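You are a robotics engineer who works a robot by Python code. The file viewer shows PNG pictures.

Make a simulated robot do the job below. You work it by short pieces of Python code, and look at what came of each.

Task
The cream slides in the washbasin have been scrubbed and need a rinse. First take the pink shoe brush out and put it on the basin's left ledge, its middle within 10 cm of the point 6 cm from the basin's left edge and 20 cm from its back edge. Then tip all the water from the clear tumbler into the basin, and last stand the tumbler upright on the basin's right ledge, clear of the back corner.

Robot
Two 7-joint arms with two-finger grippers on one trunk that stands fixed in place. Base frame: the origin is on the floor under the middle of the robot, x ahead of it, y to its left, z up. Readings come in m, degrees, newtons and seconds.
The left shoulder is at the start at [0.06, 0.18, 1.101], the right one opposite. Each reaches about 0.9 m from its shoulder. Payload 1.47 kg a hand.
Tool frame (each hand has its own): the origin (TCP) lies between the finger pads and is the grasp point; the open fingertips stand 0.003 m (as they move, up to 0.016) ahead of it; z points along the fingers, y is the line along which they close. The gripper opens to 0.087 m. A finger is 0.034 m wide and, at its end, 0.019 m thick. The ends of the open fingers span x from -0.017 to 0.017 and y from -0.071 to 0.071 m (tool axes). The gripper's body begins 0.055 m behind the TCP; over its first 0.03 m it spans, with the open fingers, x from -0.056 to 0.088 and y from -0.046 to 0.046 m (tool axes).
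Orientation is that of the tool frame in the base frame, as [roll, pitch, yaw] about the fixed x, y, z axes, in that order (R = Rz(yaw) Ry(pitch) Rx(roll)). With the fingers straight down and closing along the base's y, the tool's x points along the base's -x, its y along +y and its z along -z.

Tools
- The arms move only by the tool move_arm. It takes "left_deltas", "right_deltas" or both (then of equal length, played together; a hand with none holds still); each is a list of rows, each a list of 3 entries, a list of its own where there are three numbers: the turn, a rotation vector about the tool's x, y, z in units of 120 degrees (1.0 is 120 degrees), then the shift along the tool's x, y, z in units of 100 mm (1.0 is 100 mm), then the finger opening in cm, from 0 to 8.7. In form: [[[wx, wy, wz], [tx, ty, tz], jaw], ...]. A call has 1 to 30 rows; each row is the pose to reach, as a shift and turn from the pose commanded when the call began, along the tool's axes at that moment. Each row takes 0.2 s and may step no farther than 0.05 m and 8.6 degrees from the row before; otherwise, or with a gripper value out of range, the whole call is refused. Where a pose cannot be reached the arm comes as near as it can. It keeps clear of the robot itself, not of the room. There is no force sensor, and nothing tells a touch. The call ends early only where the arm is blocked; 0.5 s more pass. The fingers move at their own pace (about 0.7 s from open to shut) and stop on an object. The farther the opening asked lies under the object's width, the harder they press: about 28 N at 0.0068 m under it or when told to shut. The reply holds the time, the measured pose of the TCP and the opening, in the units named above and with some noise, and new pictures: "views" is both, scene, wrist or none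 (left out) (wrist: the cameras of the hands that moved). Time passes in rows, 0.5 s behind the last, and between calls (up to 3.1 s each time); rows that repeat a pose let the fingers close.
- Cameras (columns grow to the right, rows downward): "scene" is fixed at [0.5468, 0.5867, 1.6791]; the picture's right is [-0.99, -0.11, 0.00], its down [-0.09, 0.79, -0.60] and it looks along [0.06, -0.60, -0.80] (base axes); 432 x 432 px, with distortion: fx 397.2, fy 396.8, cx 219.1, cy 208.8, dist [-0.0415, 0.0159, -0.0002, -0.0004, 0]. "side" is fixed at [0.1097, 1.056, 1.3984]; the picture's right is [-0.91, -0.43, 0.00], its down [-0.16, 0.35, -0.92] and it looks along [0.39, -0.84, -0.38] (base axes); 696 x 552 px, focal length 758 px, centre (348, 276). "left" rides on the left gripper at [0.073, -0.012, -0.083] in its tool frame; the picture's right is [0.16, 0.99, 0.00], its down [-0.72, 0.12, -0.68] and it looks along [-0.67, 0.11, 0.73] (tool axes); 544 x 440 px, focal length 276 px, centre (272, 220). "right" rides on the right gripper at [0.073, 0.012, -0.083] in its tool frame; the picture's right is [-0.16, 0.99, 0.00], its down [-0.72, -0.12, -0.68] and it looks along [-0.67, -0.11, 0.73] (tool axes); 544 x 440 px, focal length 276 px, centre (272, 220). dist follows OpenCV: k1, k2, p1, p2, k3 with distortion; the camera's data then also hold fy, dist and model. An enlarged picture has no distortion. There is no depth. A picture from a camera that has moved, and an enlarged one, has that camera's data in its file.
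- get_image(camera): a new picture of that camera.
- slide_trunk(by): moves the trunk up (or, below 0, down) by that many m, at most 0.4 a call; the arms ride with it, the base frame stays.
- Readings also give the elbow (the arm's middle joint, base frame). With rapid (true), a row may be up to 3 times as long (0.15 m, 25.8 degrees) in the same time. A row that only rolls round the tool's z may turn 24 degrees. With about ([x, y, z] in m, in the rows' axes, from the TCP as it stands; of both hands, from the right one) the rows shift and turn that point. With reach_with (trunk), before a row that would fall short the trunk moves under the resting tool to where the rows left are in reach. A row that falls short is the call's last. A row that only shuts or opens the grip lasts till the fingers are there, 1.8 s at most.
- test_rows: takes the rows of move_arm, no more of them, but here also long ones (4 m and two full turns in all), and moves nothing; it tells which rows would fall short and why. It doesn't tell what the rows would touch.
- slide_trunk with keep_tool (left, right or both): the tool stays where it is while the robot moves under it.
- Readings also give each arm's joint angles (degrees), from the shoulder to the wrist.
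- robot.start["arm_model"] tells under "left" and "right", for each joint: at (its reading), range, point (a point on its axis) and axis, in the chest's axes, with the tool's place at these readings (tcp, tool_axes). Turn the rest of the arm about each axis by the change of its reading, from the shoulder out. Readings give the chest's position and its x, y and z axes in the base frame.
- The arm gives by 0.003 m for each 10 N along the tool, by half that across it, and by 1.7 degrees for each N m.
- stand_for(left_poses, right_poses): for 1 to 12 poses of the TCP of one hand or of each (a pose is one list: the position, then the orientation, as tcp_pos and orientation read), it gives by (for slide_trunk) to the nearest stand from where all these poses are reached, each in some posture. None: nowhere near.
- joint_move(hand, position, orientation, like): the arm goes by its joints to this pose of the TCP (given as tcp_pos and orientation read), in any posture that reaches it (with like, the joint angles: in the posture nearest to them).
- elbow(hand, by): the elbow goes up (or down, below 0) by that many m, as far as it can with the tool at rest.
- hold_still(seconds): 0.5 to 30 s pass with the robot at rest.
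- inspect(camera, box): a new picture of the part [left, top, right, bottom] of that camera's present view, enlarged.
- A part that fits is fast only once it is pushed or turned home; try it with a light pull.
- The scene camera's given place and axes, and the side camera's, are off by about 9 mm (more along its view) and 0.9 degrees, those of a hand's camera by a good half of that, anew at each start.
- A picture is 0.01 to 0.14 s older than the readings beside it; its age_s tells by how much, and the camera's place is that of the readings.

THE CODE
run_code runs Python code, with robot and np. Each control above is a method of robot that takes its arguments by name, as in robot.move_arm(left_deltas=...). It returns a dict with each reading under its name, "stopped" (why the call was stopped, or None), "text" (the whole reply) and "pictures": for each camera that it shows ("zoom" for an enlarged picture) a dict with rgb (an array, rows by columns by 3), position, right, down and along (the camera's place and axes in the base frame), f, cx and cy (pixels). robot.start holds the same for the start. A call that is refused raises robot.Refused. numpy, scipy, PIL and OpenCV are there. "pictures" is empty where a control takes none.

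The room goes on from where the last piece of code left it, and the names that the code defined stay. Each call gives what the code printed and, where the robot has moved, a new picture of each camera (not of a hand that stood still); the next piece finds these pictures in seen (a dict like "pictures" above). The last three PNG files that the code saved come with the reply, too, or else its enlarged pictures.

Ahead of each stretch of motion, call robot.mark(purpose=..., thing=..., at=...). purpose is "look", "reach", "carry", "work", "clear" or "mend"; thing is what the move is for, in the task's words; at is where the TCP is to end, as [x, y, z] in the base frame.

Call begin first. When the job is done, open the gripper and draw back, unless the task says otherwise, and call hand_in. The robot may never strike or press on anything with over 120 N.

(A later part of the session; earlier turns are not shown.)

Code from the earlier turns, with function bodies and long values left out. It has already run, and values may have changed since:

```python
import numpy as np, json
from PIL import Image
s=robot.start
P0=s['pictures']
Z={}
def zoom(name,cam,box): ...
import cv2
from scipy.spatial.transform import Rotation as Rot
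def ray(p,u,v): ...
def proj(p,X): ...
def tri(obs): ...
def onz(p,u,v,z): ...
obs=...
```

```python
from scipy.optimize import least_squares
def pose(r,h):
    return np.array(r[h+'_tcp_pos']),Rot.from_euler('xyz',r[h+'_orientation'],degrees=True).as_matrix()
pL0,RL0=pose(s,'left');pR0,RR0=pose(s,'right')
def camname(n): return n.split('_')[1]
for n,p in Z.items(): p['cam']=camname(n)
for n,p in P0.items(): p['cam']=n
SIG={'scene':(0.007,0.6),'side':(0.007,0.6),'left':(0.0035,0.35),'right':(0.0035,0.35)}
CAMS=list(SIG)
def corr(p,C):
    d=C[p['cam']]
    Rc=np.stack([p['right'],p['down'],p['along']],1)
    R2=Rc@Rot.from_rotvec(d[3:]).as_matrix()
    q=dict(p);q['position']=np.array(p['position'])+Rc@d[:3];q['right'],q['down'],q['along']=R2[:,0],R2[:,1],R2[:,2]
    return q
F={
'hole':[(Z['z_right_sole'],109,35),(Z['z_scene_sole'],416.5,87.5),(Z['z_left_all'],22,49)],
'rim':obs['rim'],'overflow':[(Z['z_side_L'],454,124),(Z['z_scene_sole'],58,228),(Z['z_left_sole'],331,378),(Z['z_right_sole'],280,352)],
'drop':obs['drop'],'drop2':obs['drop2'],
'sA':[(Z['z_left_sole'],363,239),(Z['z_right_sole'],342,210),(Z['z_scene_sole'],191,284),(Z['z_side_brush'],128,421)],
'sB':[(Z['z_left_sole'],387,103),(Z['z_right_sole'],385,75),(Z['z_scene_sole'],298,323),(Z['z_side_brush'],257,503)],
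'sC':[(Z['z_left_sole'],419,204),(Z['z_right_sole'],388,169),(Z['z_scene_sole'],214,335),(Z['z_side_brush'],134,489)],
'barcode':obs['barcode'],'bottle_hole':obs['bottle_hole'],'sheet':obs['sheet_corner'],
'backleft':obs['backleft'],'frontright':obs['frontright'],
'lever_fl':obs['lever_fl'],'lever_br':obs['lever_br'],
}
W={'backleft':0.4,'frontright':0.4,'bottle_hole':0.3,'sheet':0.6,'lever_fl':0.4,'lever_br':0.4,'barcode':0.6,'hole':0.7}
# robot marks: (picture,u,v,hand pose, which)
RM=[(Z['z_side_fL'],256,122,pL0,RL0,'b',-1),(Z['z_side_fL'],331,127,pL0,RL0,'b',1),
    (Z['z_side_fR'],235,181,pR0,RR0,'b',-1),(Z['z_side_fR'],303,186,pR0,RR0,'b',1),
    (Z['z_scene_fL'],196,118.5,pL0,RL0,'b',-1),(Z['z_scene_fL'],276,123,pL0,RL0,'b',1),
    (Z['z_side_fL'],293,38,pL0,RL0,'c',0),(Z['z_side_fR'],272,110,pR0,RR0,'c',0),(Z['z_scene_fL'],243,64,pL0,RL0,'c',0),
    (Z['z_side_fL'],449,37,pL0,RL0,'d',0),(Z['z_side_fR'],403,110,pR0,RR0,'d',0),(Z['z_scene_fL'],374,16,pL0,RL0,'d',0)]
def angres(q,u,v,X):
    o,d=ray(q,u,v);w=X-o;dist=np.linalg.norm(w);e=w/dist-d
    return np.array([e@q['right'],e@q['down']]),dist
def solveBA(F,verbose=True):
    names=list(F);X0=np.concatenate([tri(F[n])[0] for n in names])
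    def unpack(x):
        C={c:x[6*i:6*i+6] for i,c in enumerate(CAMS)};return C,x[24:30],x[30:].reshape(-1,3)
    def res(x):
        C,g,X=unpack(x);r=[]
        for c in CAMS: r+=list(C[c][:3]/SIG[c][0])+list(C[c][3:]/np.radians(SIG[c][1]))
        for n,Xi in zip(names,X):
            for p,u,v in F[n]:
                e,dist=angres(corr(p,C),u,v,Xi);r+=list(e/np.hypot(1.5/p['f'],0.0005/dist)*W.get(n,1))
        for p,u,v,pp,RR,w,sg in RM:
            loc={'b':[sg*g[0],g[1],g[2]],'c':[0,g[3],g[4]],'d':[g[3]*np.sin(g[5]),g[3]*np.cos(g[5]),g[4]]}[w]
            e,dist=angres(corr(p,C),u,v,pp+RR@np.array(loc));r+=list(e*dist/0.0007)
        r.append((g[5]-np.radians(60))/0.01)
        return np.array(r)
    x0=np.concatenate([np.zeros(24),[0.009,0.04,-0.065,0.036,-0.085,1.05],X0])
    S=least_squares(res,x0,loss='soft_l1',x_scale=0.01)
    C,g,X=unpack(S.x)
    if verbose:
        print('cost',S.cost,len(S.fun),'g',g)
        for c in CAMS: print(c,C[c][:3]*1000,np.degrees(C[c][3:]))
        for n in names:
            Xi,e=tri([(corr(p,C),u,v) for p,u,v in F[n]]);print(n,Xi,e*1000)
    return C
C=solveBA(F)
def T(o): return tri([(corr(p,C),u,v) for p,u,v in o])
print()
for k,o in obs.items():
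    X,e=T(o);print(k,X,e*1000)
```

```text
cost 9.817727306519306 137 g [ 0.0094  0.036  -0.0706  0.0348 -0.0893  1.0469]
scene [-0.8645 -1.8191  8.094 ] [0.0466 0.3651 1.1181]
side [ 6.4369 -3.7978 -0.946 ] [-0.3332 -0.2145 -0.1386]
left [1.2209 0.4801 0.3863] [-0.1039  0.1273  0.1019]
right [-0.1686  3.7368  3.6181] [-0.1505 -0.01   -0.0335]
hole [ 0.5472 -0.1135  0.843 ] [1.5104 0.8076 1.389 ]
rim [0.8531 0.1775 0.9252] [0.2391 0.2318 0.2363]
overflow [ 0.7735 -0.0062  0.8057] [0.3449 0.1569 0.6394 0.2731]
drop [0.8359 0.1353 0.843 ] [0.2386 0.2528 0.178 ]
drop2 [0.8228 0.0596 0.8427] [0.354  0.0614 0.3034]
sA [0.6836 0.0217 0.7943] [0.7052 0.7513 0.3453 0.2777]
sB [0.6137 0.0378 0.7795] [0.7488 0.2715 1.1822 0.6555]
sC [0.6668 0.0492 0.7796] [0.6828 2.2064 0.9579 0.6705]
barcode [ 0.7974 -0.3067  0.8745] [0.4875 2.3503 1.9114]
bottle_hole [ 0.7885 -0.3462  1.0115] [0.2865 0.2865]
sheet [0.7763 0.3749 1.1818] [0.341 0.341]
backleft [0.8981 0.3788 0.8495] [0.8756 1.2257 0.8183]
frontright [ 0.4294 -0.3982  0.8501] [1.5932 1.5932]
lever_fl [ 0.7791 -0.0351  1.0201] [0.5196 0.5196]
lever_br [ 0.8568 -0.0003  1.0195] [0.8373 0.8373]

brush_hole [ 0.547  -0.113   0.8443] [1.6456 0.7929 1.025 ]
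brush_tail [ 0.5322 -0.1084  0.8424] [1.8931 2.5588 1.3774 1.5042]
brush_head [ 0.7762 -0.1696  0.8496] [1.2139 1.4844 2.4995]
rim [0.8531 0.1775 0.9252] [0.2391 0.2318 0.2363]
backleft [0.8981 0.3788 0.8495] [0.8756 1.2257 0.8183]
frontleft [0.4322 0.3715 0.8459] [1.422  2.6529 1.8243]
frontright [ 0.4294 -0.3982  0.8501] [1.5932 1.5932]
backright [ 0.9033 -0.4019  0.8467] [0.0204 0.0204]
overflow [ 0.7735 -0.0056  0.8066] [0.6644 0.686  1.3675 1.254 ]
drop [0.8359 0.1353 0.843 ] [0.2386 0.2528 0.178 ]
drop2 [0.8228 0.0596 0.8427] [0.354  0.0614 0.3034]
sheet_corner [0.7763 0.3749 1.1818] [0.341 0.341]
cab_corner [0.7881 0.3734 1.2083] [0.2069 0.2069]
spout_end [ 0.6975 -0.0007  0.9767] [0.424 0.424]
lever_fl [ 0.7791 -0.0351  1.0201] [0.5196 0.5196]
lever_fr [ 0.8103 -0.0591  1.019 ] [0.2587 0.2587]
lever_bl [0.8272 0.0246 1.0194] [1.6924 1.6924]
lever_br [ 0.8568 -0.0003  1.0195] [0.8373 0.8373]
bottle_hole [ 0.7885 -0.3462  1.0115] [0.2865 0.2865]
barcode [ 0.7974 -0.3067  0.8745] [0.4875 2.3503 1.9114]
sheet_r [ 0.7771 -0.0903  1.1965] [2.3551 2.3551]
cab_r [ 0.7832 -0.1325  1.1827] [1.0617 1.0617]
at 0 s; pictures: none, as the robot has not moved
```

```python
from PIL import ImageDraw
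def cz(n,u,v,z): return onz(corr(Z[n],C),u,v,z)
# rim
for n,pts in (('z_side_glass',[(227,184),(460,162),(345,128),(345,218)]),('z_scene_glass',[(107,198),(276,165),(205,109),(180,256)]),('z_left_glass',[(186,258),(346,270),(270,213),(264,318)])):
    P=np.array([cz(n,u,v,0.9252) for u,v in pts]);print(n,np.linalg.norm(P[:,:2]-[0.8531,0.1775],axis=1))
print('base', [np.linalg.norm(cz('z_side_glass',u,v,0.843)[:2]-[0.8531,0.1775]) for u,v in [(267,418),(466,395),(360,447)]], np.linalg.norm(cz('z_scene_glass',240,330,0.843)[:2]-[0.8531,0.1775]))
def overlay(p,polys,name,scale=1,use=True):
    q=corr(p,C) if use else p
    im=Image.fromarray(p['rgb']);im=im.resize((int(im.width*scale),int(im.height*scale)),Image.LANCZOS);d=ImageDraw.Draw(im)
    for P,col in polys:
        uv=(proj(q,np.array(P))+0.0)*scale
        if len(uv)==1: d.ellipse([uv[0,0]-3,uv[0,1]-3,uv[0,0]+3,uv[0,1]+3],outline=col)
        else: d.line([tuple(x) for x in uv],fill=col,width=1)
    im.save(name);return im
def circ(c,r,R=np.eye(3)):
    a=np.linspace(0,2*np.pi,49);return np.array(c)+(R@np.stack([r*np.cos(a),r*np.sin(a),0*a])).T
G=np.array([0.8531,0.1775])
overlay(Z['z_side_glass'],[(circ([*G,0.9252],0.0375),'red'),(circ([*G,0.843],0.033),'red'),(circ([*G,0.899],0.034),'blue')],'o1.png',1.5)
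print('bowl',[cz('z_scene_L',u,v,0.843) for u,v in [(143,210),(160,230),(250,238),(335,242),(358,222),(358,100),(152,130)]])
print('bowl side',[cz('z_side_L',u,v,0.843) for u,v in [(297,210),(320,230),(450,265),(590,295),(645,275)]])
print('bowl right',[cz('z_right_all',u,v,0.843) for u,v in [(215,85),(330,58),(440,38),(280,302),(245,290)]])
print('brush edges')
for u,v in [(234,92),(272,95),(222,140),(260,145),(210,210),(244,215),(200,280),(222,285),(187,310),(220,315),(173,380),(205,383)]:
    print(u,v,cz('z_right_brush',u,v,0.845))
# finger inner edge, tool frame, plane x=+0.017
def toolpt(p,u,v,pp,RR,x=0.017):
    o,d=ray(corr(p,C),u,v);o=RR.T@(o-pp);d=RR.T@d;return o+d*(x-o[0])/d[0]
for u,v in [(110,157),(150,228),(194,300),(422,198),(385,255),(350,313)]:
    print(u,v,toolpt(P0['left'],u,v,pL0,RL0,0.015))
```

```text
z_side_glass [0.0359 0.0363 0.038  0.0365]
z_scene_glass [0.036  0.0356 0.0366 0.0357]
z_left_glass [0.0359 0.0363 0.0357 0.0383]
base [np.float64(0.0320378413278093), np.float64(0.03141048289534277), np.float64(0.03058812199269348)] 0.030773142856857703
bowl [array([0.7739, 0.2299, 0.843 ]), array([0.7451, 0.256 , 0.843 ]), array([0.6238, 0.2568, 0.843 ]), array([0.5114, 0.2526, 0.843 ]), array([0.4817, 0.2222, 0.843 ]), array([0.485 , 0.0257, 0.843 ]), array([0.7879, 0.1045, 0.843 ])]
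bowl side [array([0.7619, 0.247 , 0.843 ]), array([0.727, 0.265, 0.843]), array([0.6106, 0.2664, 0.843 ]), array([0.5002, 0.2587, 0.843 ]), array([0.4762, 0.2176, 0.843 ])]
bowl right [array([ 0.4774, -0.2496,  0.843 ]), array([ 0.4728, -0.1409,  0.843 ]), array([ 0.4731, -0.0448,  0.843 ]), array([ 0.7683, -0.2386,  0.843 ]), array([ 0.7369, -0.2837,  0.843 ])]
brush edges
234 92 [ 0.5316 -0.1203  0.845 ]
272 95 [ 0.537  -0.0975  0.845 ]
222 140 [ 0.5598 -0.1288  0.845 ]
260 145 [ 0.5669 -0.1049  0.845 ]
210 210 [ 0.6075 -0.1394  0.845 ]
244 215 [ 0.615  -0.1162  0.845 ]
200 280 [ 0.6643 -0.1504  0.845 ]
222 285 [ 0.6715 -0.1342  0.845 ]
187 310 [ 0.691  -0.1626  0.845 ]
220 315 [ 0.7001 -0.1372  0.845 ]
173 380 [ 0.7652 -0.1814  0.845 ]
205 383 [ 0.7732 -0.154   0.845 ]
110 157 [ 0.015  -0.0575  0.0003]
150 228 [ 0.015  -0.035  -0.0303]
194 300 [ 0.015  -0.0195 -0.0503]
422 198 [0.015  0.0559 0.0002]
385 255 [ 0.015   0.0308 -0.0311]
350 313 [ 0.015   0.016  -0.0504]
at 0 s; pictures: o1.png
```

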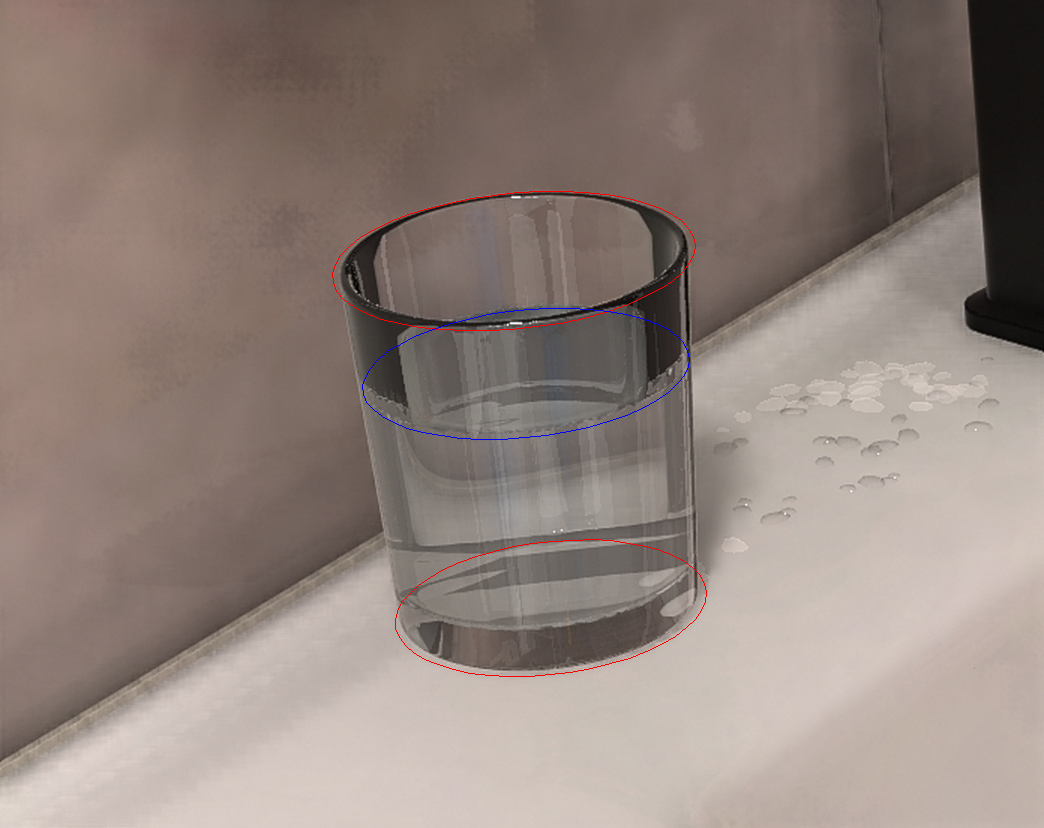

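```python
zoom('z_left_f1','left',[10,130,230,330])
zoom('z_left_f2','left',[320,170,520,350])
def plane(p,a,b):
    q=corr(p,C);o,d1=ray(q,*a);o,d2=ray(q,*b);n=np.cross(d1,d2);return o,n/np.linalg.norm(n)
o,n=plane(Z['z_side_fL'],(457,189),(512,369))
for u,v in [(110,157),(150,228),(194,300)]:
    o2,d=ray(corr(P0['left'],C),u,v);X=o2+d*((o-o2)@n)/(d@n);print(RL0.T@(X-pL0))
```

```text
z_left_f1 (440, 544, 3) {'position': [0.4192, 0.2143, 1.2892], 'right': [-0.1572, 0.9875, 0.0001], 'down': [0.724, 0.1152, 0.6802], 'along': [0.6717, 0.107, -0.7331], 'f': 607.7, 'cx': 598.4, 'cy': 198.0, 'age_s': 0.048}
z_left_f2 (440, 544, 3) {'position': [0.4192, 0.2143, 1.2892], 'right': [-0.1572, 0.9875, 0.0001], 'down': [0.724, 0.1152, 0.6802], 'along': [0.6717, 0.107, -0.7331], 'f': 675.2, 'cx': -89.8, 'cy': 122.2, 'age_s': 0.048}
[ 0.0153 -0.0572 -0.0002]
[ 0.0155 -0.0348 -0.0307]
[ 0.0159 -0.0194 -0.0508]
at 0 s; pictures: z_left_f1.png, z_left_f2.png
```

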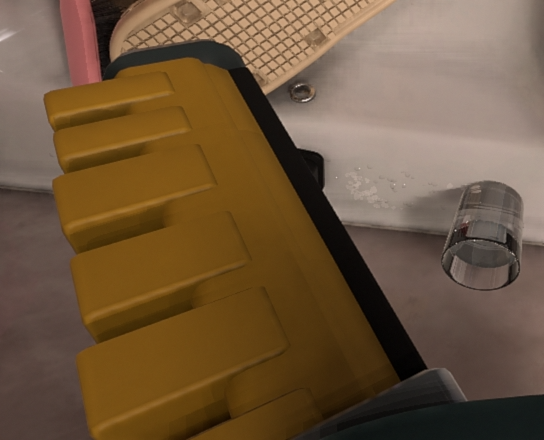

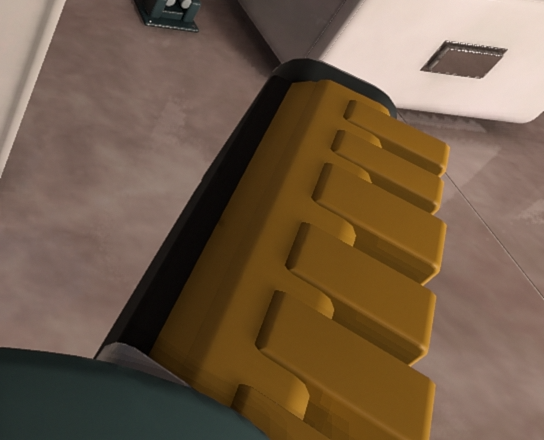

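```python
zoom('z_side_b2','side',[300,235,416,327])
zoom('z_scene_b2','scene',[160,160,232,232])
zoom('z_left_b2','left',[0,10,120,180])
```

```text
z_side_b2 (552, 696, 3) {'position': [0.1097, 1.056, 1.3984], 'right': [-0.9052, -0.4251, 0.0], 'down': [-0.1635, 0.3481, -0.9231], 'along': [0.3924, -0.8355, -0.3846], 'f': 4549.8, 'cx': 288.0, 'cy': 246.0, 'age_s': 0.048}
z_scene_b2 (432, 432, 3) {'position': [0.5468, 0.5867, 1.6791], 'right': [-0.9942, -0.1074, 0.0], 'down': [-0.0856, 0.7922, -0.6043], 'along': [0.0649, -0.6008, -0.7968], 'f': 2380.0, 'cx': 354.5, 'cy': 292.8, 'age_s': 0.096}
z_left_b2 (440, 544, 3) {'position': [0.4192, 0.2143, 1.2892], 'right': [-0.1572, 0.9875, 0.0001], 'down': [0.724, 0.1152, 0.6802], 'along': [0.6717, 0.107, -0.7331], 'f': 714.9, 'cx': 704.0, 'cy': 543.5, 'age_s': 0.048}
at 0 s; pictures: z_side_b2.png, z_scene_b2.png, z_left_b2.png
```

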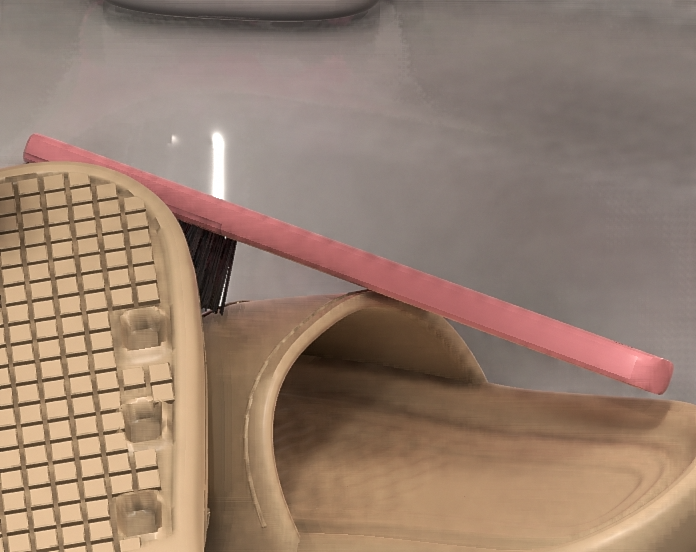

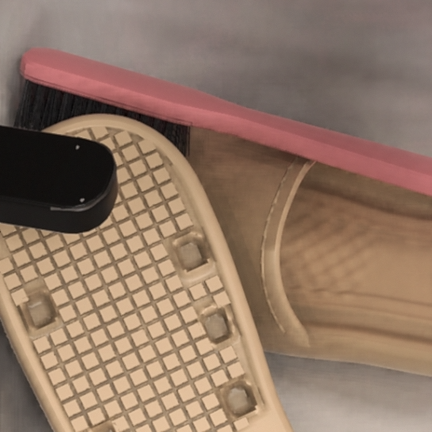

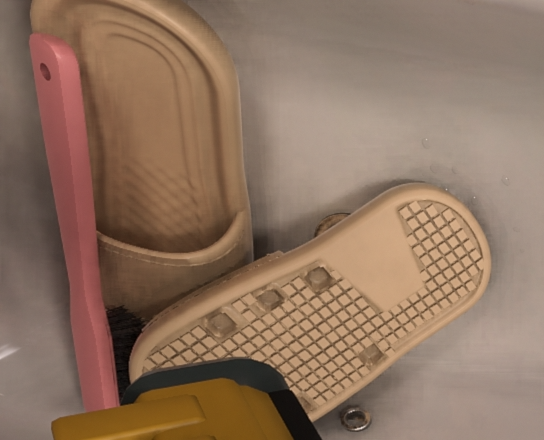

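```python
def pinkmask(p):
    a=cv2.GaussianBlur(p['rgb'].astype(np.float32),(0,0),0.8);r,g,b=a[...,0],a[...,1],a[...,2]
    m=((r-g)/(r+1)>0.27)&((b-g)/(r+1)>-0.03)&(r>80)
    m=cv2.morphologyEx(m.astype(np.uint8),cv2.MORPH_OPEN,np.ones((3,3),np.uint8))
    n,l,st,_=cv2.connectedComponentsWithStats(m);k=1+np.argmax(st[1:,4]);return (l==k).astype(np.uint8)
def contour(p,keep=lambda u,v:True,n=70):
    m=pinkmask(p);c=max(cv2.findContours(m,cv2.RETR_EXTERNAL,cv2.CHAIN_APPROX_NONE)[0],key=len)[:,0,:].astype(float)
    H,Wd=m.shape
    c=np.array([x for x in c if 2<x[0]<Wd-3 and 2<x[1]<H-3 and keep(*x)]);return c[np.linspace(0,len(c)-1,n).astype(int)]+0.5
views=[(Z['z_side_b2'],lambda u,v:not(20<u<185 and v>140+(u-20)*0.34)),(Z['z_scene_brush'],lambda u,v:True),(Z['z_left_b2'],lambda u,v:v<400),(Z['z_right_sole'],lambda u,v:True)]
def sdf_brush(Pl,L,t,w0,w1,w2,w3):
    s_=Pl[...,0];w=np.interp(s_,[0,0.05,0.145,0.175,0.26],[w0,w0,w1,w2,w3])/2
    rc=0.007;qx=np.abs(s_-L/2)-(L/2-rc);qy=np.abs(Pl[...,1])-(w-rc)
    d2=np.hypot(np.maximum(qx,0),np.maximum(qy,0))+np.minimum(np.maximum(qx,qy),0)-rc
    re=0.002;a=d2+re;b=np.abs(Pl[...,2])-t/2+re
    return np.hypot(np.maximum(a,0),np.maximum(b,0))+np.minimum(np.maximum(a,b),0)-re
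def brush_rays(views):
    O=[];D=[]
    for p,k in views:
        q=corr(p,C)
        for u,v in contour(p,k): o,d=ray(q,u,v);O.append(o);D.append(d)
    return np.array(O),np.array(D)
def brush_res(x,O,D):
    R=Rot.from_euler('xyz',x[3:6]).as_matrix();o=(O-x[:3])@R;d=D@R
    t0=-(o[:,1]*d[:,1]+o[:,2]*d[:,2])/(d[:,1]**2+d[:,2]**2)
    ts=t0[:,None]+np.linspace(-0.025,0.025,201)[None]
    return sdf_brush(o[:,None]+ts[...,None]*d[:,None],*x[6:]).min(1)*1000
O,D=brush_rays(views)
x0=np.array([0.532,-0.108,0.84,0.3,-0.03,-0.25,0.252,0.01,0.023,0.016,0.025,0.025])
S=least_squares(brush_res,x0,args=(O,D),loss='soft_l1',f_scale=0.5,x_scale=[.001]*3+[.02]*3+[.001]*6)
xb=S.x;print(xb[:3],np.degrees(xb[3:6]),xb[6:],np.sqrt((S.fun.reshape(4,-1)**2).mean(1)))
RB=Rot.from_euler('xyz',xb[3:6]).as_matrix();pB=xb[:3]
def inB(X): return (np.array(X)-pB)@RB
for nme,o in {'strap contact':[(Z['z_side_b2'],368,291),(Z['z_scene_b2'],314,162),(Z['z_left_b2'],97,233)],
              'strap foot L':[(Z['z_side_b2'],296,536),(Z['z_scene_b2'],308,345),(Z['z_left_b2'],243,212)],
              'bristle root':[(Z['z_side_b2'],222,236),(Z['z_scene_b2'],190,126),(Z['z_left_b2'],105,308)],
              'bristle tip':[(Z['z_side_b2'],208,314),(Z['z_left_b2'],143,318)]}.items():
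    X,e=T(o);print(nme,X,e*1000,inB(X))
def brush_polys(pB,RB):
    L,t,w0,w1,w2,w3=xb[6:];ss=np.array([0,0.05,0.145,0.175,L]);w=np.array([w0,w0,w1,w2,w3])/2
    out=np.r_[np.c_[ss,w],np.c_[ss,-w][::-1],[[0,w[0]]]]
    return [(pB+np.c_[out,np.full(len(out),z)]@RB.T,c) for z,c in ((t/2,'lime'),(-t/2,'blue'))]
overlay(Z['z_side_b2'],brush_polys(pB,RB),'o1.png',1.3);overlay(Z['z_right_sole'],brush_polys(pB,RB),'o2.png',1.5);overlay(Z['z_left_b2'],brush_polys(pB,RB),'o3.png',1.5)
```

```text
Traceback (most recent call last):
  File "code13", line 29, in <module>
    O,D=brush_rays(views)
        ~~~~~~~~~~^^^^^^^
  File "code13", line 21, in brush_rays
    q=corr(p,C)
  File "code9", line 12, in corr
    d=C[p['cam']]
        ~^^^^^^^
KeyError: 'cam'
at 0 s; pictures: none, as the robot has not moved
```

```python
for n,p in Z.items(): p['cam']=camname(n)
def zoom(name,cam,box):
    r=robot.inspect(camera=cam,box=box)
    p=r['pictures']['zoom']; p['cam']=cam; Z[name]=p
    Image.fromarray(p['rgb']).save(name+'.png')
    return p
O,D=brush_rays(views)
x0=np.array([0.532,-0.108,0.84,0.3,-0.03,-0.25,0.252,0.01,0.023,0.016,0.025,0.025])
S=least_squares(brush_res,x0,args=(O,D),loss='soft_l1',f_scale=0.5,x_scale=[.001]*3+[.02]*3+[.001]*6)
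xb=S.x;print(xb[:3],np.degrees(xb[3:6]),xb[6:],np.sqrt((S.fun.reshape(4,-1)**2).mean(1)))
RB=Rot.from_euler('xyz',xb[3:6]).as_matrix();pB=xb[:3]
def inB(X): return (np.array(X)-pB)@RB
for nme,o in {'strap contact':[(Z['z_side_b2'],368,291),(Z['z_scene_b2'],314,162),(Z['z_left_b2'],97,233)],
              'strap foot L':[(Z['z_side_b2'],296,536),(Z['z_scene_b2'],308,345),(Z['z_left_b2'],243,212)],
              'bristle root':[(Z['z_side_b2'],222,236),(Z['z_scene_b2'],190,126),(Z['z_left_b2'],105,308)],
              'bristle tip':[(Z['z_side_b2'],208,314),(Z['z_left_b2'],143,318)]}.items():
    X,e=T(o);print(nme,X,e*1000,inB(X))
def brush_polys(pB,RB):
    L,t,w0,w1,w2,w3=xb[6:];ss=np.array([0,0.05,0.145,0.175,L]);w=np.array([w0,w0,w1,w2,w3])/2
    out=np.r_[np.c_[ss,w],np.c_[ss,-w][::-1],[[0,w[0]]]]
    return [(pB+np.c_[out,np.full(len(out),z)]@RB.T,c) for z,c in ((t/2,'lime'),(-t/2,'blue'))]
overlay(Z['z_side_b2'],brush_polys(pB,RB),'o1.png',1.3);overlay(Z['z_right_sole'],brush_polys(pB,RB),'o2.png',1.5);overlay(Z['z_left_b2'],brush_polys(pB,RB),'o3.png',1.5)
```

```text
[ 0.5332 -0.1075  0.839 ] [ 32.3952  -1.6902 -14.5203] [0.2507 0.0086 0.0229 0.0146 0.0271 0.0261] [0.7231 0.6982 1.0037 0.4164]
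strap contact [ 0.6345 -0.1231  0.8407] [0.3681 0.3469 0.6002] [ 0.1021  0.008  -0.0066]
strap foot L [ 0.6316 -0.0629  0.7834] [1.099  2.0661 1.0517] [ 0.0825  0.0262 -0.0854]
bristle root [ 0.6918 -0.141   0.8394] [3.2551 2.7507 5.5867] [ 0.1619  0.0039 -0.0077]
bristle tip [ 0.6978 -0.1321  0.8188] [3.0829 3.0829] [ 0.1649  0.0013 -0.0305]
at 0 s; pictures: o1.png, o2.png, o3.png
```

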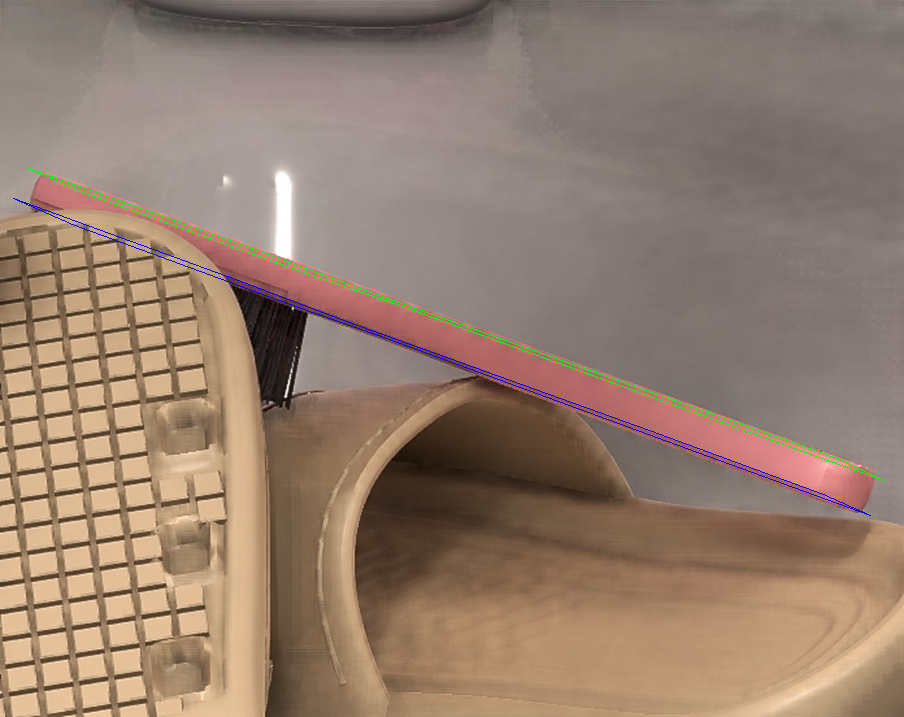

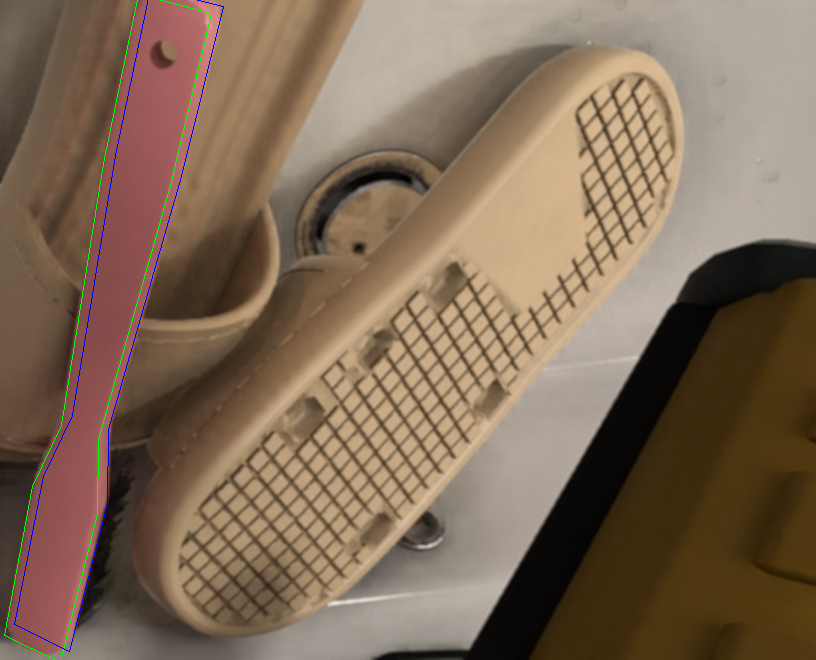

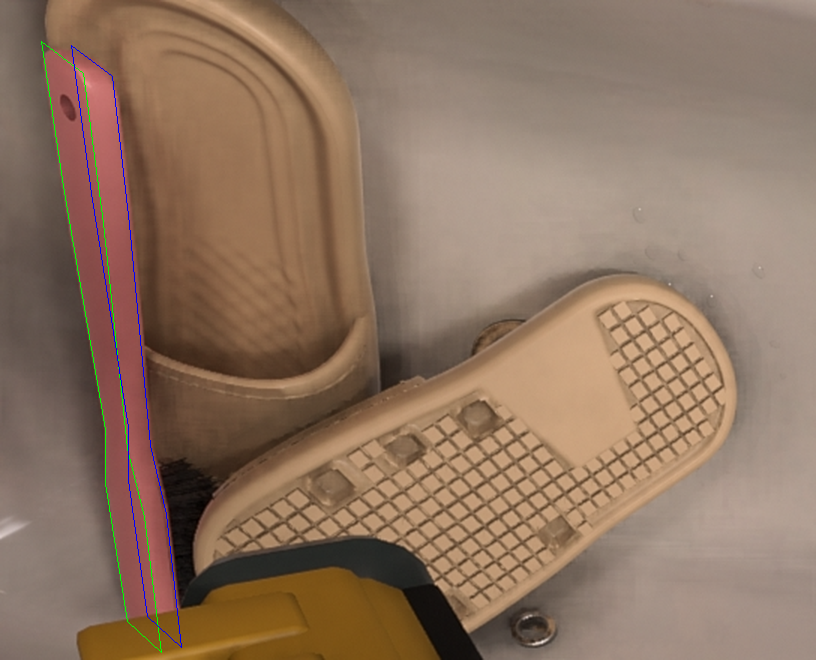

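```python
AM=s['arm_model'];chest0=np.array(s['chest position'])
def fk(h,q,chest=chest0,full=False):
    m=AM[h];R=np.eye(3);t=np.zeros(3);pts=[];axs=[]
    for qi,a0,p,a in zip(q,m['at'],m['point'],m['axis']):
        p=np.array(p);a=np.array(a)/np.linalg.norm(a);pts.append(R@p+t+chest);axs.append(R@a)
        Ri=Rot.from_rotvec(a*np.radians(qi-a0)).as_matrix();t=t+R@(p-Ri@p);R=R@Ri
    P=R@np.array(m['tcp'])+t+chest;Rt=R@np.array(m['tool_axes']).T
    return (P,Rt,np.array(pts),np.array(axs)) if full else (P,Rt)
def ik(h,P,Rt,q0,chest=chest0,w=0.002):
    rg=np.array(AM[h]['range']);q0=np.clip(q0,rg[:,0]+1.1,rg[:,1]-1.1)
    def f(q):
        p,R=fk(h,q,chest);return np.r_[(p-P)*1000,Rot.from_matrix(R@Rt.T).as_rotvec()*300,(q-q0)*w]
    S=least_squares(f,q0,bounds=(rg[:,0]+1,rg[:,1]-1));return S.x,np.linalg.norm(S.fun[:6])
from scipy.spatial.transform import Slerp
def eul(R): return Rot.from_matrix(R).as_euler('xyz',degrees=True)
def RE(*a): return Rot.from_euler('xyz',a,degrees=True).as_matrix()
RD=RE(180,0,180)
def rows_from(P0_,R0_,poses):
    return [[(Rot.from_matrix(R0_.T@R).as_rotvec(degrees=True)/120).tolist(),((R0_.T@(np.array(p)-P0_))/0.1).tolist(),float(j)] for p,R,j in poses]
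RBg=RE(27,-1.7,-14.5)
Rg=RBg@RD; pg=pB+RB@np.array([0.075,0,0])+RBg[:,2]*0.006
Rp=RE(0,-9,0)@RD; pp_=np.array([0.635,0.315,0.866])
for h,(p0,R0) in (('left',(pL0,RL0)),('right',(pR0,RR0))):
    q=np.array(s[h+'_joint angles'])
    q1,e=ik(h,pg,Rg,q);print(h,'grasp',q1,e,fk(h,q1,full=True)[2][3])
    q2,e=ik(h,pp_,Rp,q1);print(h,'place',q2,e,fk(h,q2,full=True)[2][3])
    r=robot.test_rows(**{h+'_deltas':rows_from(p0,R0,[(pg+RBg[:,2]*0.08,Rg,5),(pg,Rg,5),(pg+[0,0,0.07],Rg,0),(pp_+[-0.05,0,0.07],Rp,0),(pp_,Rp,0)])})
    print(r)
```

```text
left grasp [-36.7757  82.6672  -7.2828  55.1337 -37.4714  68.7783  41.2474] 0.00012969194919736036 [ 0.356  -0.018   1.1828]
left place [ 15.1987  48.3885   1.0187  86.2136 -31.4599  35.2248   8.1305] 0.0001115212456489042 [0.347  0.3267 1.2743]
{'stopped': None, 'text': 'every row is in reach', 'every row is in reach': '', 'pictures': {}}
right grasp [ 17.7715  52.7679  15.6104  95.7901 -12.4037  25.8956  14.5657] 6.359459913325462e-05 [ 0.3601 -0.3245  1.2506]
right place [-37.9585 101.0397  13.6681  12.2596 -36.5824  71.879   46.7901] 27.251710036548516 [0.331  0.0666 1.0773]
{'stopped': None, 'text': 'right hand would fall short: row 5 (row 5: the arm is stretched; short by 0.073 m and 0.0 degrees; no clear posture reaches the last pose from here; it does with the tool turned by [21.0, -21.0, 3.0] degrees about the base axes; with reach_with the robot looks for a place from which the rows are in reach)', 'right hand would fall short': 'row 5 (row 5: the arm is stretched; short by 0.073 m and 0.0 degrees; no clear posture reaches the last pose from here; it does with the tool turned by [21.0, -21.0, 3.0] degrees about the base axes; with reach_with the robot looks for a place from which the rows are in reach)', 'pictures': {}}
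at 0 s; pictures: scene, side
```

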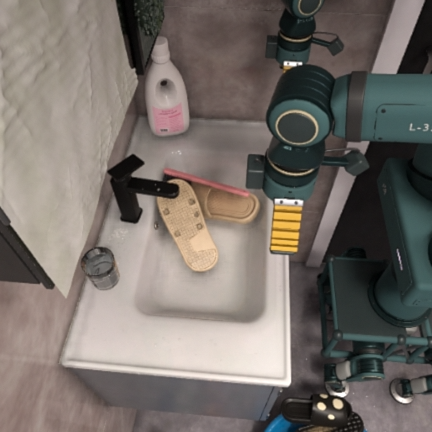

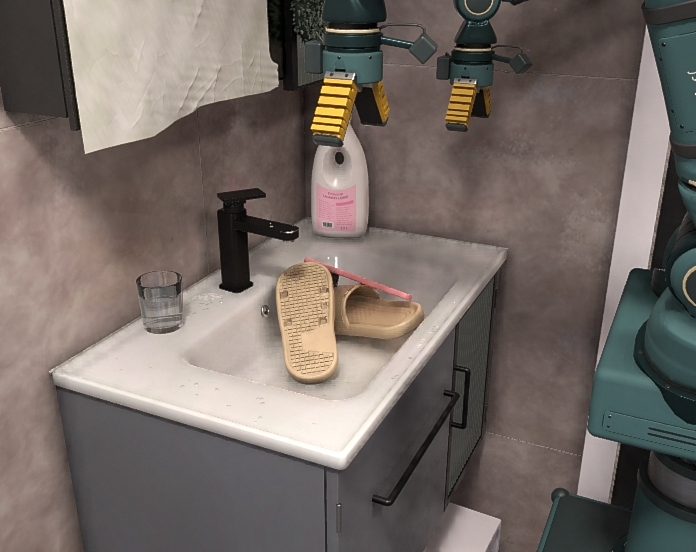

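```python
for nme,o in {'strap foot R':[(Z['z_side_b2'],487,383),(Z['z_right_brush'],178,184)],
  'heel':[(Z['z_side_brush'],622,318),(Z['z_right_brush'],285,12),(Z['z_scene_brush'],392,195)],
  'drain':[(Z['z_right_sole'],238,164),(Z['z_left_sole'],310,150)],
  'toe up':[(Z['z_side_brush'],140,134),(Z['z_right_sole'],140,415),(Z['z_scene_sole'],130,40)],
  }.items():
    X,e=T(o);print(nme,X,e*1000,inB(X))
def ony(p,u,v,y):
    o,d=ray(corr(p,C),u,v);return o+d*(y-o[1])/d[1]
def onx(p,u,v,x):
    o,d=ray(corr(p,C),u,v);return o+d*(x-o[0])/d[0]
print('door frame',[ony(P0['side'],u,v,-0.39) for u,v in [(645,30),(610,250),(582,470),(668,150)]],[ony(P0['scene'],u,v,-0.39) for u,v in [(394,3),(306,265),(422,3)]])
zoom('z_side_up','side',[240,0,520,200]);zoom('z_scene_up','scene',[90,0,250,160])
```

```text
strap foot R [ 0.6081 -0.1584  0.7997] [1.009 1.009] [ 0.0841 -0.0481 -0.0189]
heel [ 0.5013 -0.0864  0.8299] [3.7837 4.333  4.7572] [-0.0364  0.0063 -0.0134]
drain [ 0.6674 -0.0233  0.7424] [5.7745 5.7745] [ 0.106   0.0438 -0.1459]
toe up [ 0.7408 -0.1055  0.8756] [6.0573 3.8607 6.4046] [ 0.2015  0.0621 -0.003 ]
door frame [array([ 0.2278, -0.39  ,  1.2845]), array([ 0.2328, -0.39  ,  0.8815]), array([ 0.2247, -0.39  ,  0.3703]), array([ 0.16  , -0.39  ,  1.0836])] [array([ 0.2255, -0.39  ,  1.2338]), array([ 0.2252, -0.39  , -0.0124]), array([ 0.1619, -0.39  ,  1.2369])]
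at 0 s; pictures: z_side_up.png, z_scene_up.png
```

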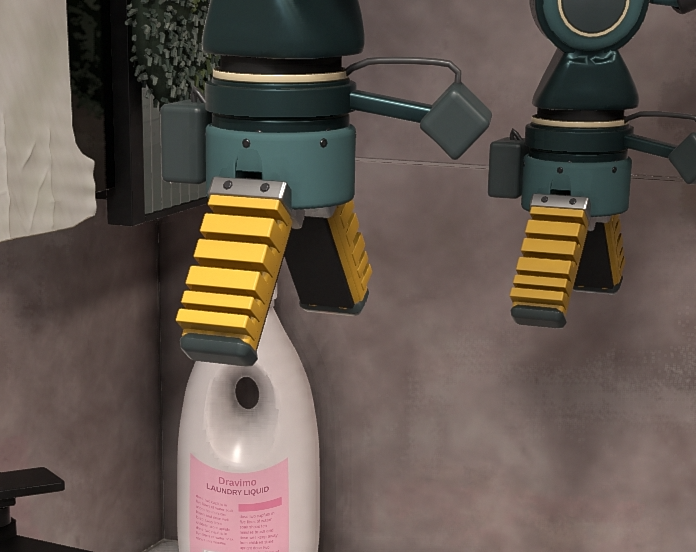

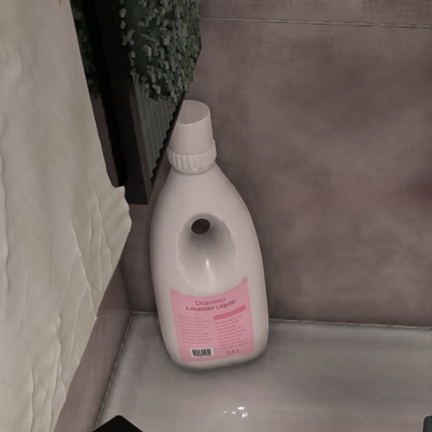

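```python
from scipy.interpolate import CubicSpline, PchipInterpolator
from scipy.spatial.transform import RotationSpline
def ease(n,a=0.3,b=0.3):
    # smooth trapezoid time law, n rows
    t=np.linspace(0,1,2001);v=np.ones_like(t)
    if a>0: v=np.where(t<a,np.sin(np.pi/2*t/a),v)
    if b>0: v=np.where(t>1-b,np.sin(np.pi/2*(1-t)/b),v)
    S_=np.cumsum(v);S_=(S_-S_[0])/(S_[-1]-S_[0]);return np.interp(np.arange(1,n+1)/n,t,S_)
def path(way,n,a=0.3,b=0.3,kr=0.3):
    P=np.array([w[0] for w in way],float);Rs=Rot.from_matrix(np.array([w[1] for w in way]));J=[w[2] for w in way]
    d=[max(np.linalg.norm(P[i+1]-P[i]),kr*(Rs[i].inv()*Rs[i+1]).magnitude(),1e-4) for i in range(len(way)-1)]
    u=np.r_[0,np.cumsum(d)];uu=ease(n,a,b)*u[-1]
    Pp=PchipInterpolator(u,P)(uu)
    rv=(Rs[0].inv()*Rs).as_rotvec()
    Rr=(Rs[0]*Rot.from_rotvec(PchipInterpolator(u,rv)(uu))).as_matrix()
    return [(p,R,j) for p,R,j in zip(Pp,Rr,np.interp(uu,u,J))]
def steps(p0,R0,poses):
    dp=[];dr=[]
    for p,R,j in poses: dp.append(np.linalg.norm(p-p0));dr.append(np.degrees(Rot.from_matrix(R0.T@R).magnitude()));p0,R0=p,R
    return round(max(dp),4),round(max(dr),2)
def track(h,q,poses,chest=chest0):
    out=[]
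    for p,R,j in poses: q,e=ik(h,p,R,q,chest);out.append(np.r_[q,e])
    return np.array(out)
def caps(h,q,chest=chest0):
    P,R,pts,ax=fk(h,q,chest,True);t=lambda *v:P+R@np.array(v)
    return [(pts[1],pts[3],0.065),(pts[3],pts[5],0.055),(pts[5],t(0,0,-0.075),0.05),(t(0,0.02,-0.06),t(0,0.062,0),0.022),(t(0,-0.02,-0.06),t(0,-0.062,0),0.022),(t(0.03,0,-0.11),t(0.08,0,-0.088),0.025)]
def capdist(A,B):
    l=np.linspace(0,1,15)[:,None]
    return min(np.linalg.norm((a0+l*(a1-a0))[:,None]-(b0+l*(b1-b0))[None],axis=2).min()-ra-rb for a0,a1,ra in A for b0,b1,rb in B)
RBg=RE(25,-1.7,-14.5);Rg=RBg@RD;nB=RBg[:,2]
hc=pB+RB@np.array([0.066,0,0])     # handle centre at the grip
pg=hc+nB*0.005
pre=hc+nB*0.07
wayL=[(pL0,RL0,8.7),(np.array([0.555,-0.03,1.06]),RE(15,-1,-9)@RD,5.5),(pre,Rg,4.6)]
pR1=np.array([0.44,-0.20,1.30])
n=17
posL=path(wayL,n);posR=path([(pR0,RR0,8.7),(pR1,RR0,8.7)],9);posR+= [posR[-1]]*(n-9)
print(steps(pL0,RL0,posL),steps(pR0,RR0,posR))
QL=track('left',np.array(s['left_joint angles']),posL);QR=track('right',np.array(s['right_joint angles']),posR)
for a,b,p in zip(QL,QR,posL): print(p[0],a.round(0),round(capdist(caps('left',a[:7]),caps('right',b[:7])),3),round(capdist(caps('left',a[:7]),caps('right',s['right_joint angles'])),3))
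print(QR[-1],fk('right',QR[-1,:7],full=True)[2][3])
print(robot.test_rows(left_deltas=rows_from(pL0,RL0,posL),right_deltas=rows_from(pR0,RR0,posR))['text'])
```

```text
(np.float64(0.0383), np.float64(2.19)) (np.float64(0.0222), np.float64(0.0))
[0.4919 0.2211 1.2049] [ -7.  11.   2.  96. -21.  78.  14.   0.] 0.229 0.229
[0.496  0.2046 1.1993] [ -8.  12.   3.  96. -22.  77.  16.   0.] 0.221 0.221
[0.5022 0.1794 1.1898] [-11.  14.   4.  96. -23.  76.  19.   0.] 0.199 0.195
[0.5098 0.1485 1.1765] [-13.  17.   4.  96. -25.  75.  23.   0.] 0.178 0.164
[0.5181 0.1152 1.16  ] [-16.  21.   5.  95. -27.  74.  27.   0.] 0.165 0.132
[0.5262 0.0825 1.1417] [-19.  26.   5.  94. -29.  73.  31.   0.] 0.139 0.104
[0.5341 0.0513 1.122 ] [-22.  31.   5.  93. -31.  73.  34.   0.] 0.102 0.084
[0.5417 0.0214 1.101 ] [-24.  35.   5.  90. -33.  72.  37.   0.] 0.076 0.07
[ 0.549  -0.0071  1.0791] [-27.  40.   5.  87. -35.  72.  39.   0.] 0.056 0.041
[ 0.5561 -0.0341  1.0564] [-29.  46.   4.  84. -36.  72.  41.   0.] 0.041 0.017
[ 0.5628 -0.0598  1.0315] [-31.  51.   4.  80. -37.  72.  42.   0.] 0.03 -0.002
[ 0.5693 -0.0842  1.0038] [-33.  57.   3.  76. -39.  72.  43.   0.] 0.026 -0.019
[ 0.5754 -0.1069  0.9746] [-34.  62.   2.  72. -40.  72.  44.   0.] 0.031 -0.034
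[ 0.5806 -0.126   0.9469] [-35.  68.   2.  67. -41.  73.  44.   0.] 0.04 -0.054
[ 0.5845 -0.1404  0.9242] [-36.  72.   1.  62. -41.  73.  44.   0.] 0.051 -0.07
[ 0.587  -0.1492  0.9094] [-36.  76.   1.  59. -42.  74.  44.   0.] 0.061 -0.066
[ 0.5878 -0.1522  0.9043] [-37.  77.   1.  58. -42.  74.  44.   0.] 0.065 -0.068
[ -9.0753   3.379    8.0977  90.5159 -19.5181  92.1439  17.4769   0.    ] [ 0.1172 -0.2888  1.4444]
every row is in reach
at 0 s; pictures: scene, side
```

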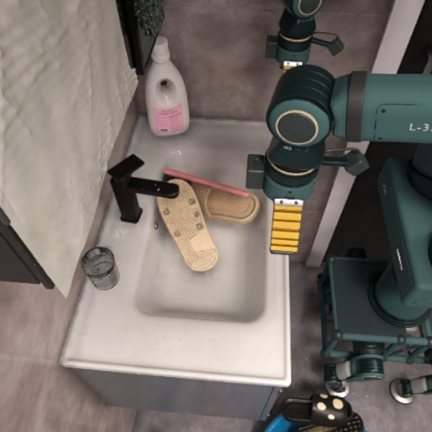

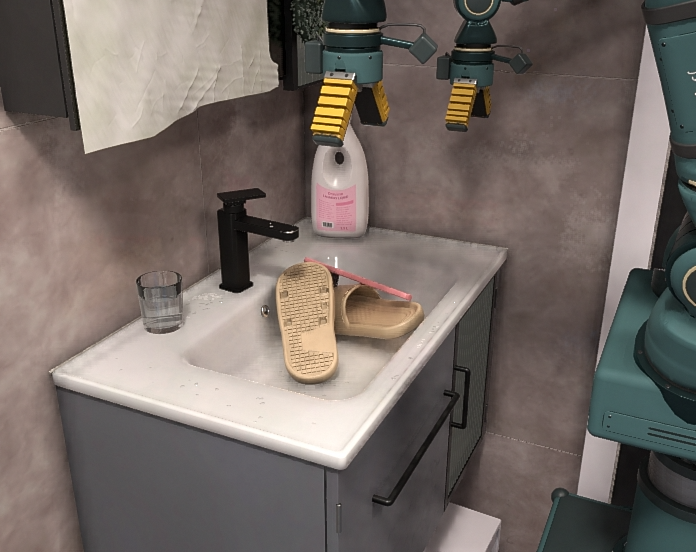

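```python
wayL=[(pL0,RL0,8.7),(np.array([0.555,0.0,1.02]),RE(14,-1,-9)@RD,5.5),(pre,Rg,4.6)]
pR1=np.array([0.44,-0.20,1.33])
n=17
posL=path(wayL,n);posR=path([(pR0,RR0,8.7),(pR1,RR0,8.7)],9);posR+= [posR[-1]]*(n-9)
print(steps(pL0,RL0,posL),steps(pR0,RR0,posR))
QL=track('left',np.array(s['left_joint angles']),posL);QR=track('right',np.array(s['right_joint angles']),posR)
print([round(capdist(caps('left',a[:7]),caps('right',b[:7])),3) for a,b in zip(QL,QR)]);print(QR[-1],fk('right',QR[-1,:7],full=True)[2][3])
wayC=[(pg,Rg,0),(pg+nB*0.035,Rg,0),(np.array([0.54,-0.11,0.912]),RE(14,-2,-10)@RD,0),(np.array([0.50,0.02,0.918]),RE(2,-2,-3)@RD,0),(np.array([0.54,0.22,0.918]),RE(0,-6,0)@RD,0),(np.array([0.625,0.316,0.89]),Rp,0)]
posC=path(wayC,22);QC=track('left',QL[-1,:7],posC)
print([round(capdist(caps('left',a[:7]),caps('right',QR[-1,:7])),3) for a in QC])
print(robot.test_rows(left_deltas=rows_from(pL0,RL0,posL),right_deltas=rows_from(pR0,RR0,posR))['text'])
```

```text
(np.float64(0.0372), np.float64(2.3)) (np.float64(0.0264), np.float64(0.0))
[np.float64(0.229), np.float64(0.226), np.float64(0.212), np.float64(0.204), np.float64(0.192), np.float64(0.157), np.float64(0.133), np.float64(0.119), np.float64(0.106), np.float64(0.092), np.float64(0.082), np.float64(0.074), np.float64(0.071), np.float64(0.074), np.float64(0.081), np.float64(0.088), np.float64(0.091)]
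[-10.0234   4.2862   8.7829  84.6651 -19.6671  97.3473  17.3521   0.    ] [ 0.1224 -0.2863  1.4443]
[np.float64(0.12), np.float64(0.115), np.float64(0.106), np.float64(0.09), np.float64(0.081), np.float64(0.088), np.float64(0.105), np.float64(0.129), np.float64(0.156), np.float64(0.181), np.float64(0.207), np.float64(0.229), np.float64(0.229), np.float64(0.229), np.float64(0.229), np.float64(0.229), np.float64(0.229), np.float64(0.229), np.float64(0.229), np.float64(0.229), np.float64(0.229), np.float64(0.229)]
every row is in reach
at 0 s; pictures: scene, side
```

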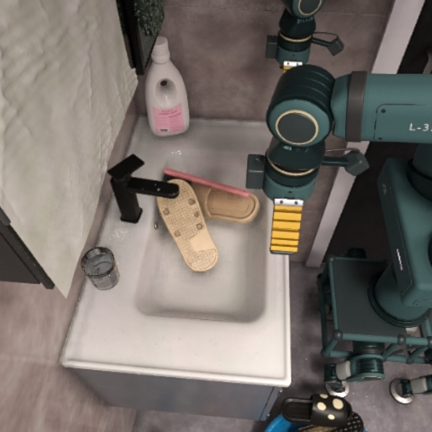

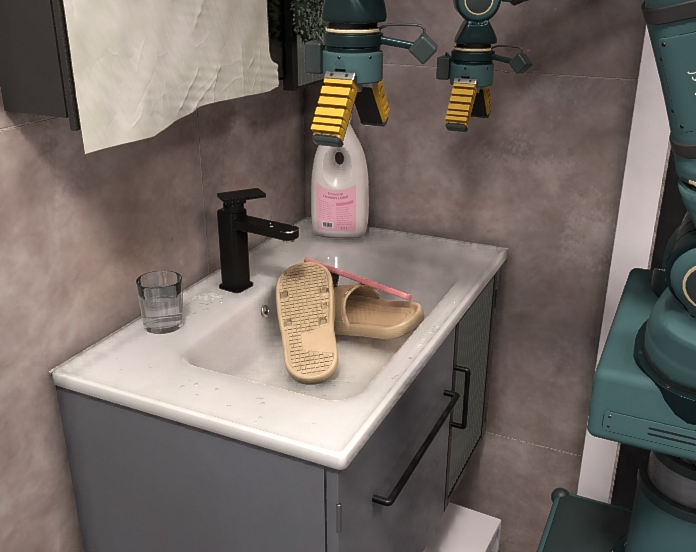

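```python
pre=hc+nB*0.055
wayL=[(pL0,RL0,8.7),(np.array([0.555,0.0,1.02]),RE(14,-1,-9)@RD,5.5),(pre,Rg,4.6)]
posL=[(p,R,8.7 if i<4 else 4.6) for i,(p,R,j) in enumerate(path(wayL,17))]
robot.mark(purpose='reach',thing='pink shoe brush',at=pg.tolist())
r=robot.move_arm(left_deltas=rows_from(pL0,RL0,posL),right_deltas=rows_from(pR0,RR0,posR),views='both')
print(r['text']);cur=(pre,Rg);r1=r
print(pre,eul(Rg))
```

```text
time_s: 3.8
left_tcp_pos: [0.59, -0.1465, 0.8889]
left_orientation: [154.9, 1.5, 165.6]
left_gripper_width: 0.0477
left_joint angles: [-36.3, 77.4, -0.7, 58.6, -40.9, 71.9, 43.6]
left_elbow: [0.3547, -0.0088, 1.2159]
right_tcp_pos: [0.4393, -0.1995, 1.3293]
right_orientation: [179.9, 0.0, 180.0]
right_gripper_width: 0.0867
right_joint angles: [-10.3, 4.4, 8.6, 84.7, -19.7, 97.3, 17.5]
right_elbow: [0.1227, -0.2894, 1.4424]
left joints allow a turn about the tool's z of: [220.0, -160.0]
right joints allow a turn about the tool's z of: [150.0, -190.0]
trunk travel left (down, up): [-0.1, 0.13]
chest position: [0.0302, 0.0012, 1.1001]
chest axes: [[1.0, 0.0, 0.0], [0.0, 1.0, 0.0], [0.0, 0.0, 1.0]]
[ 0.5898 -0.1462  0.8907] [155.    1.7 165.5]
at 4 s; pictures: scene, right, left, side
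```

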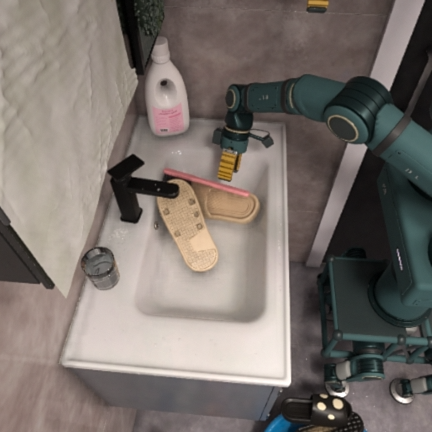

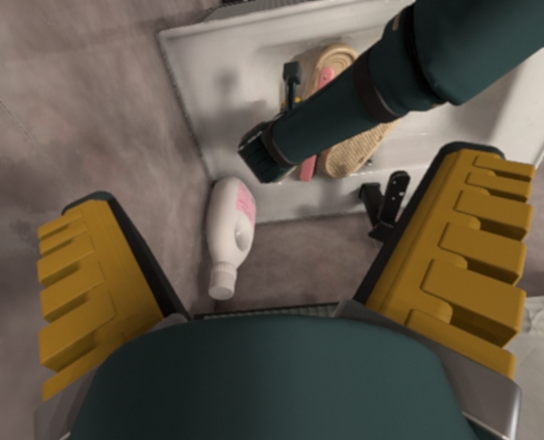

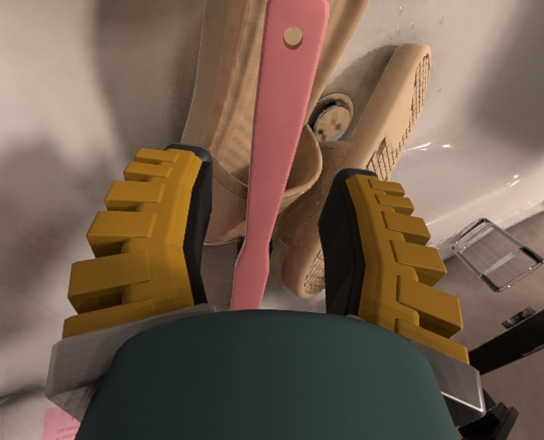

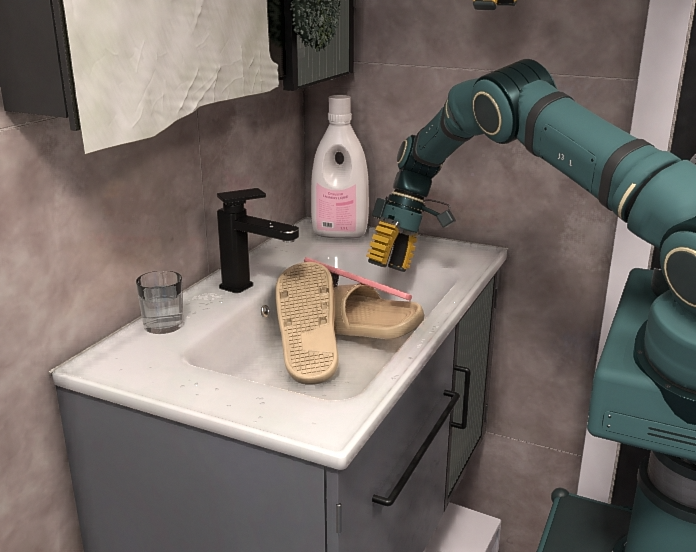

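```python
def lab(d):
    for k,p in d.items(): p['cam']=k
    return d
P1=lab(dict(seen))
zoom('z_left_1','left',[120,0,440,320]);zoom('z_side_1','side',[330,190,456,310])
views2=views+[(Z['z_left_1'],lambda u,v:v<420)]
O,D=brush_rays(views2)
S=least_squares(brush_res,xb,args=(O,D),loss='soft_l1',f_scale=0.5,x_scale=[.001]*3+[.02]*3+[.001]*6)
x2=S.x;print(x2[:3],np.degrees(x2[3:6]),x2[6:],np.sqrt((S.fun.reshape(5,-1)**2).mean(1)))
overlay(Z['z_left_1'],brush_polys(pB,RB),'o1.png',1.6)
pL,RL=pose(r,'left')
R2=Rot.from_euler('xyz',x2[3:6]).as_matrix()
print('handle in tool',[(RL.T@(x2[:3]+R2@np.array([s_,0,0])-pL)) for s_ in (0,0.066,0.25)])
print('hole',T(F['hole']+[(P1['left'],293,37)]))
for u,v in [(212,160),(211,200),(203,255),(207,303),(332,178),(319,225),(328,270),(325,312)]:
    print(u,v,toolpt(P1['left'],u,v,pL,RL,0.0155))
Image.fromarray(Z['z_side_1']['rgb']).save('o2.png')
```

```text
[ 0.5334 -0.1058  0.8408] [ 31.2993  -1.3497 -14.8439] [0.2506 0.0086 0.0227 0.0137 0.0264 0.0264] [0.7569 0.6074 0.9917 1.5482 1.3562]
handle in tool [array([0.0662, 0.0033, 0.0528]), array([0.0002, 0.0027, 0.0527]), array([-0.1838,  0.0012,  0.0525])]
hole (array([ 0.5469, -0.1126,  0.8444]), array([0.0018, 0.0012, 0.0013, 0.0009]))
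212 160 [ 0.0155 -0.0225  0.0072]
211 200 [ 0.0155 -0.0192 -0.0156]
203 255 [ 0.0155 -0.0177 -0.0375]
207 303 [ 0.0155 -0.0145 -0.0507]
332 178 [0.0155 0.0235 0.0063]
319 225 [ 0.0155  0.0148 -0.0212]
328 270 [ 0.0155  0.015  -0.0383]
325 312 [ 0.0155  0.0125 -0.0505]
at 4 s; pictures: z_side_1.png, o1.png, o2.png
```

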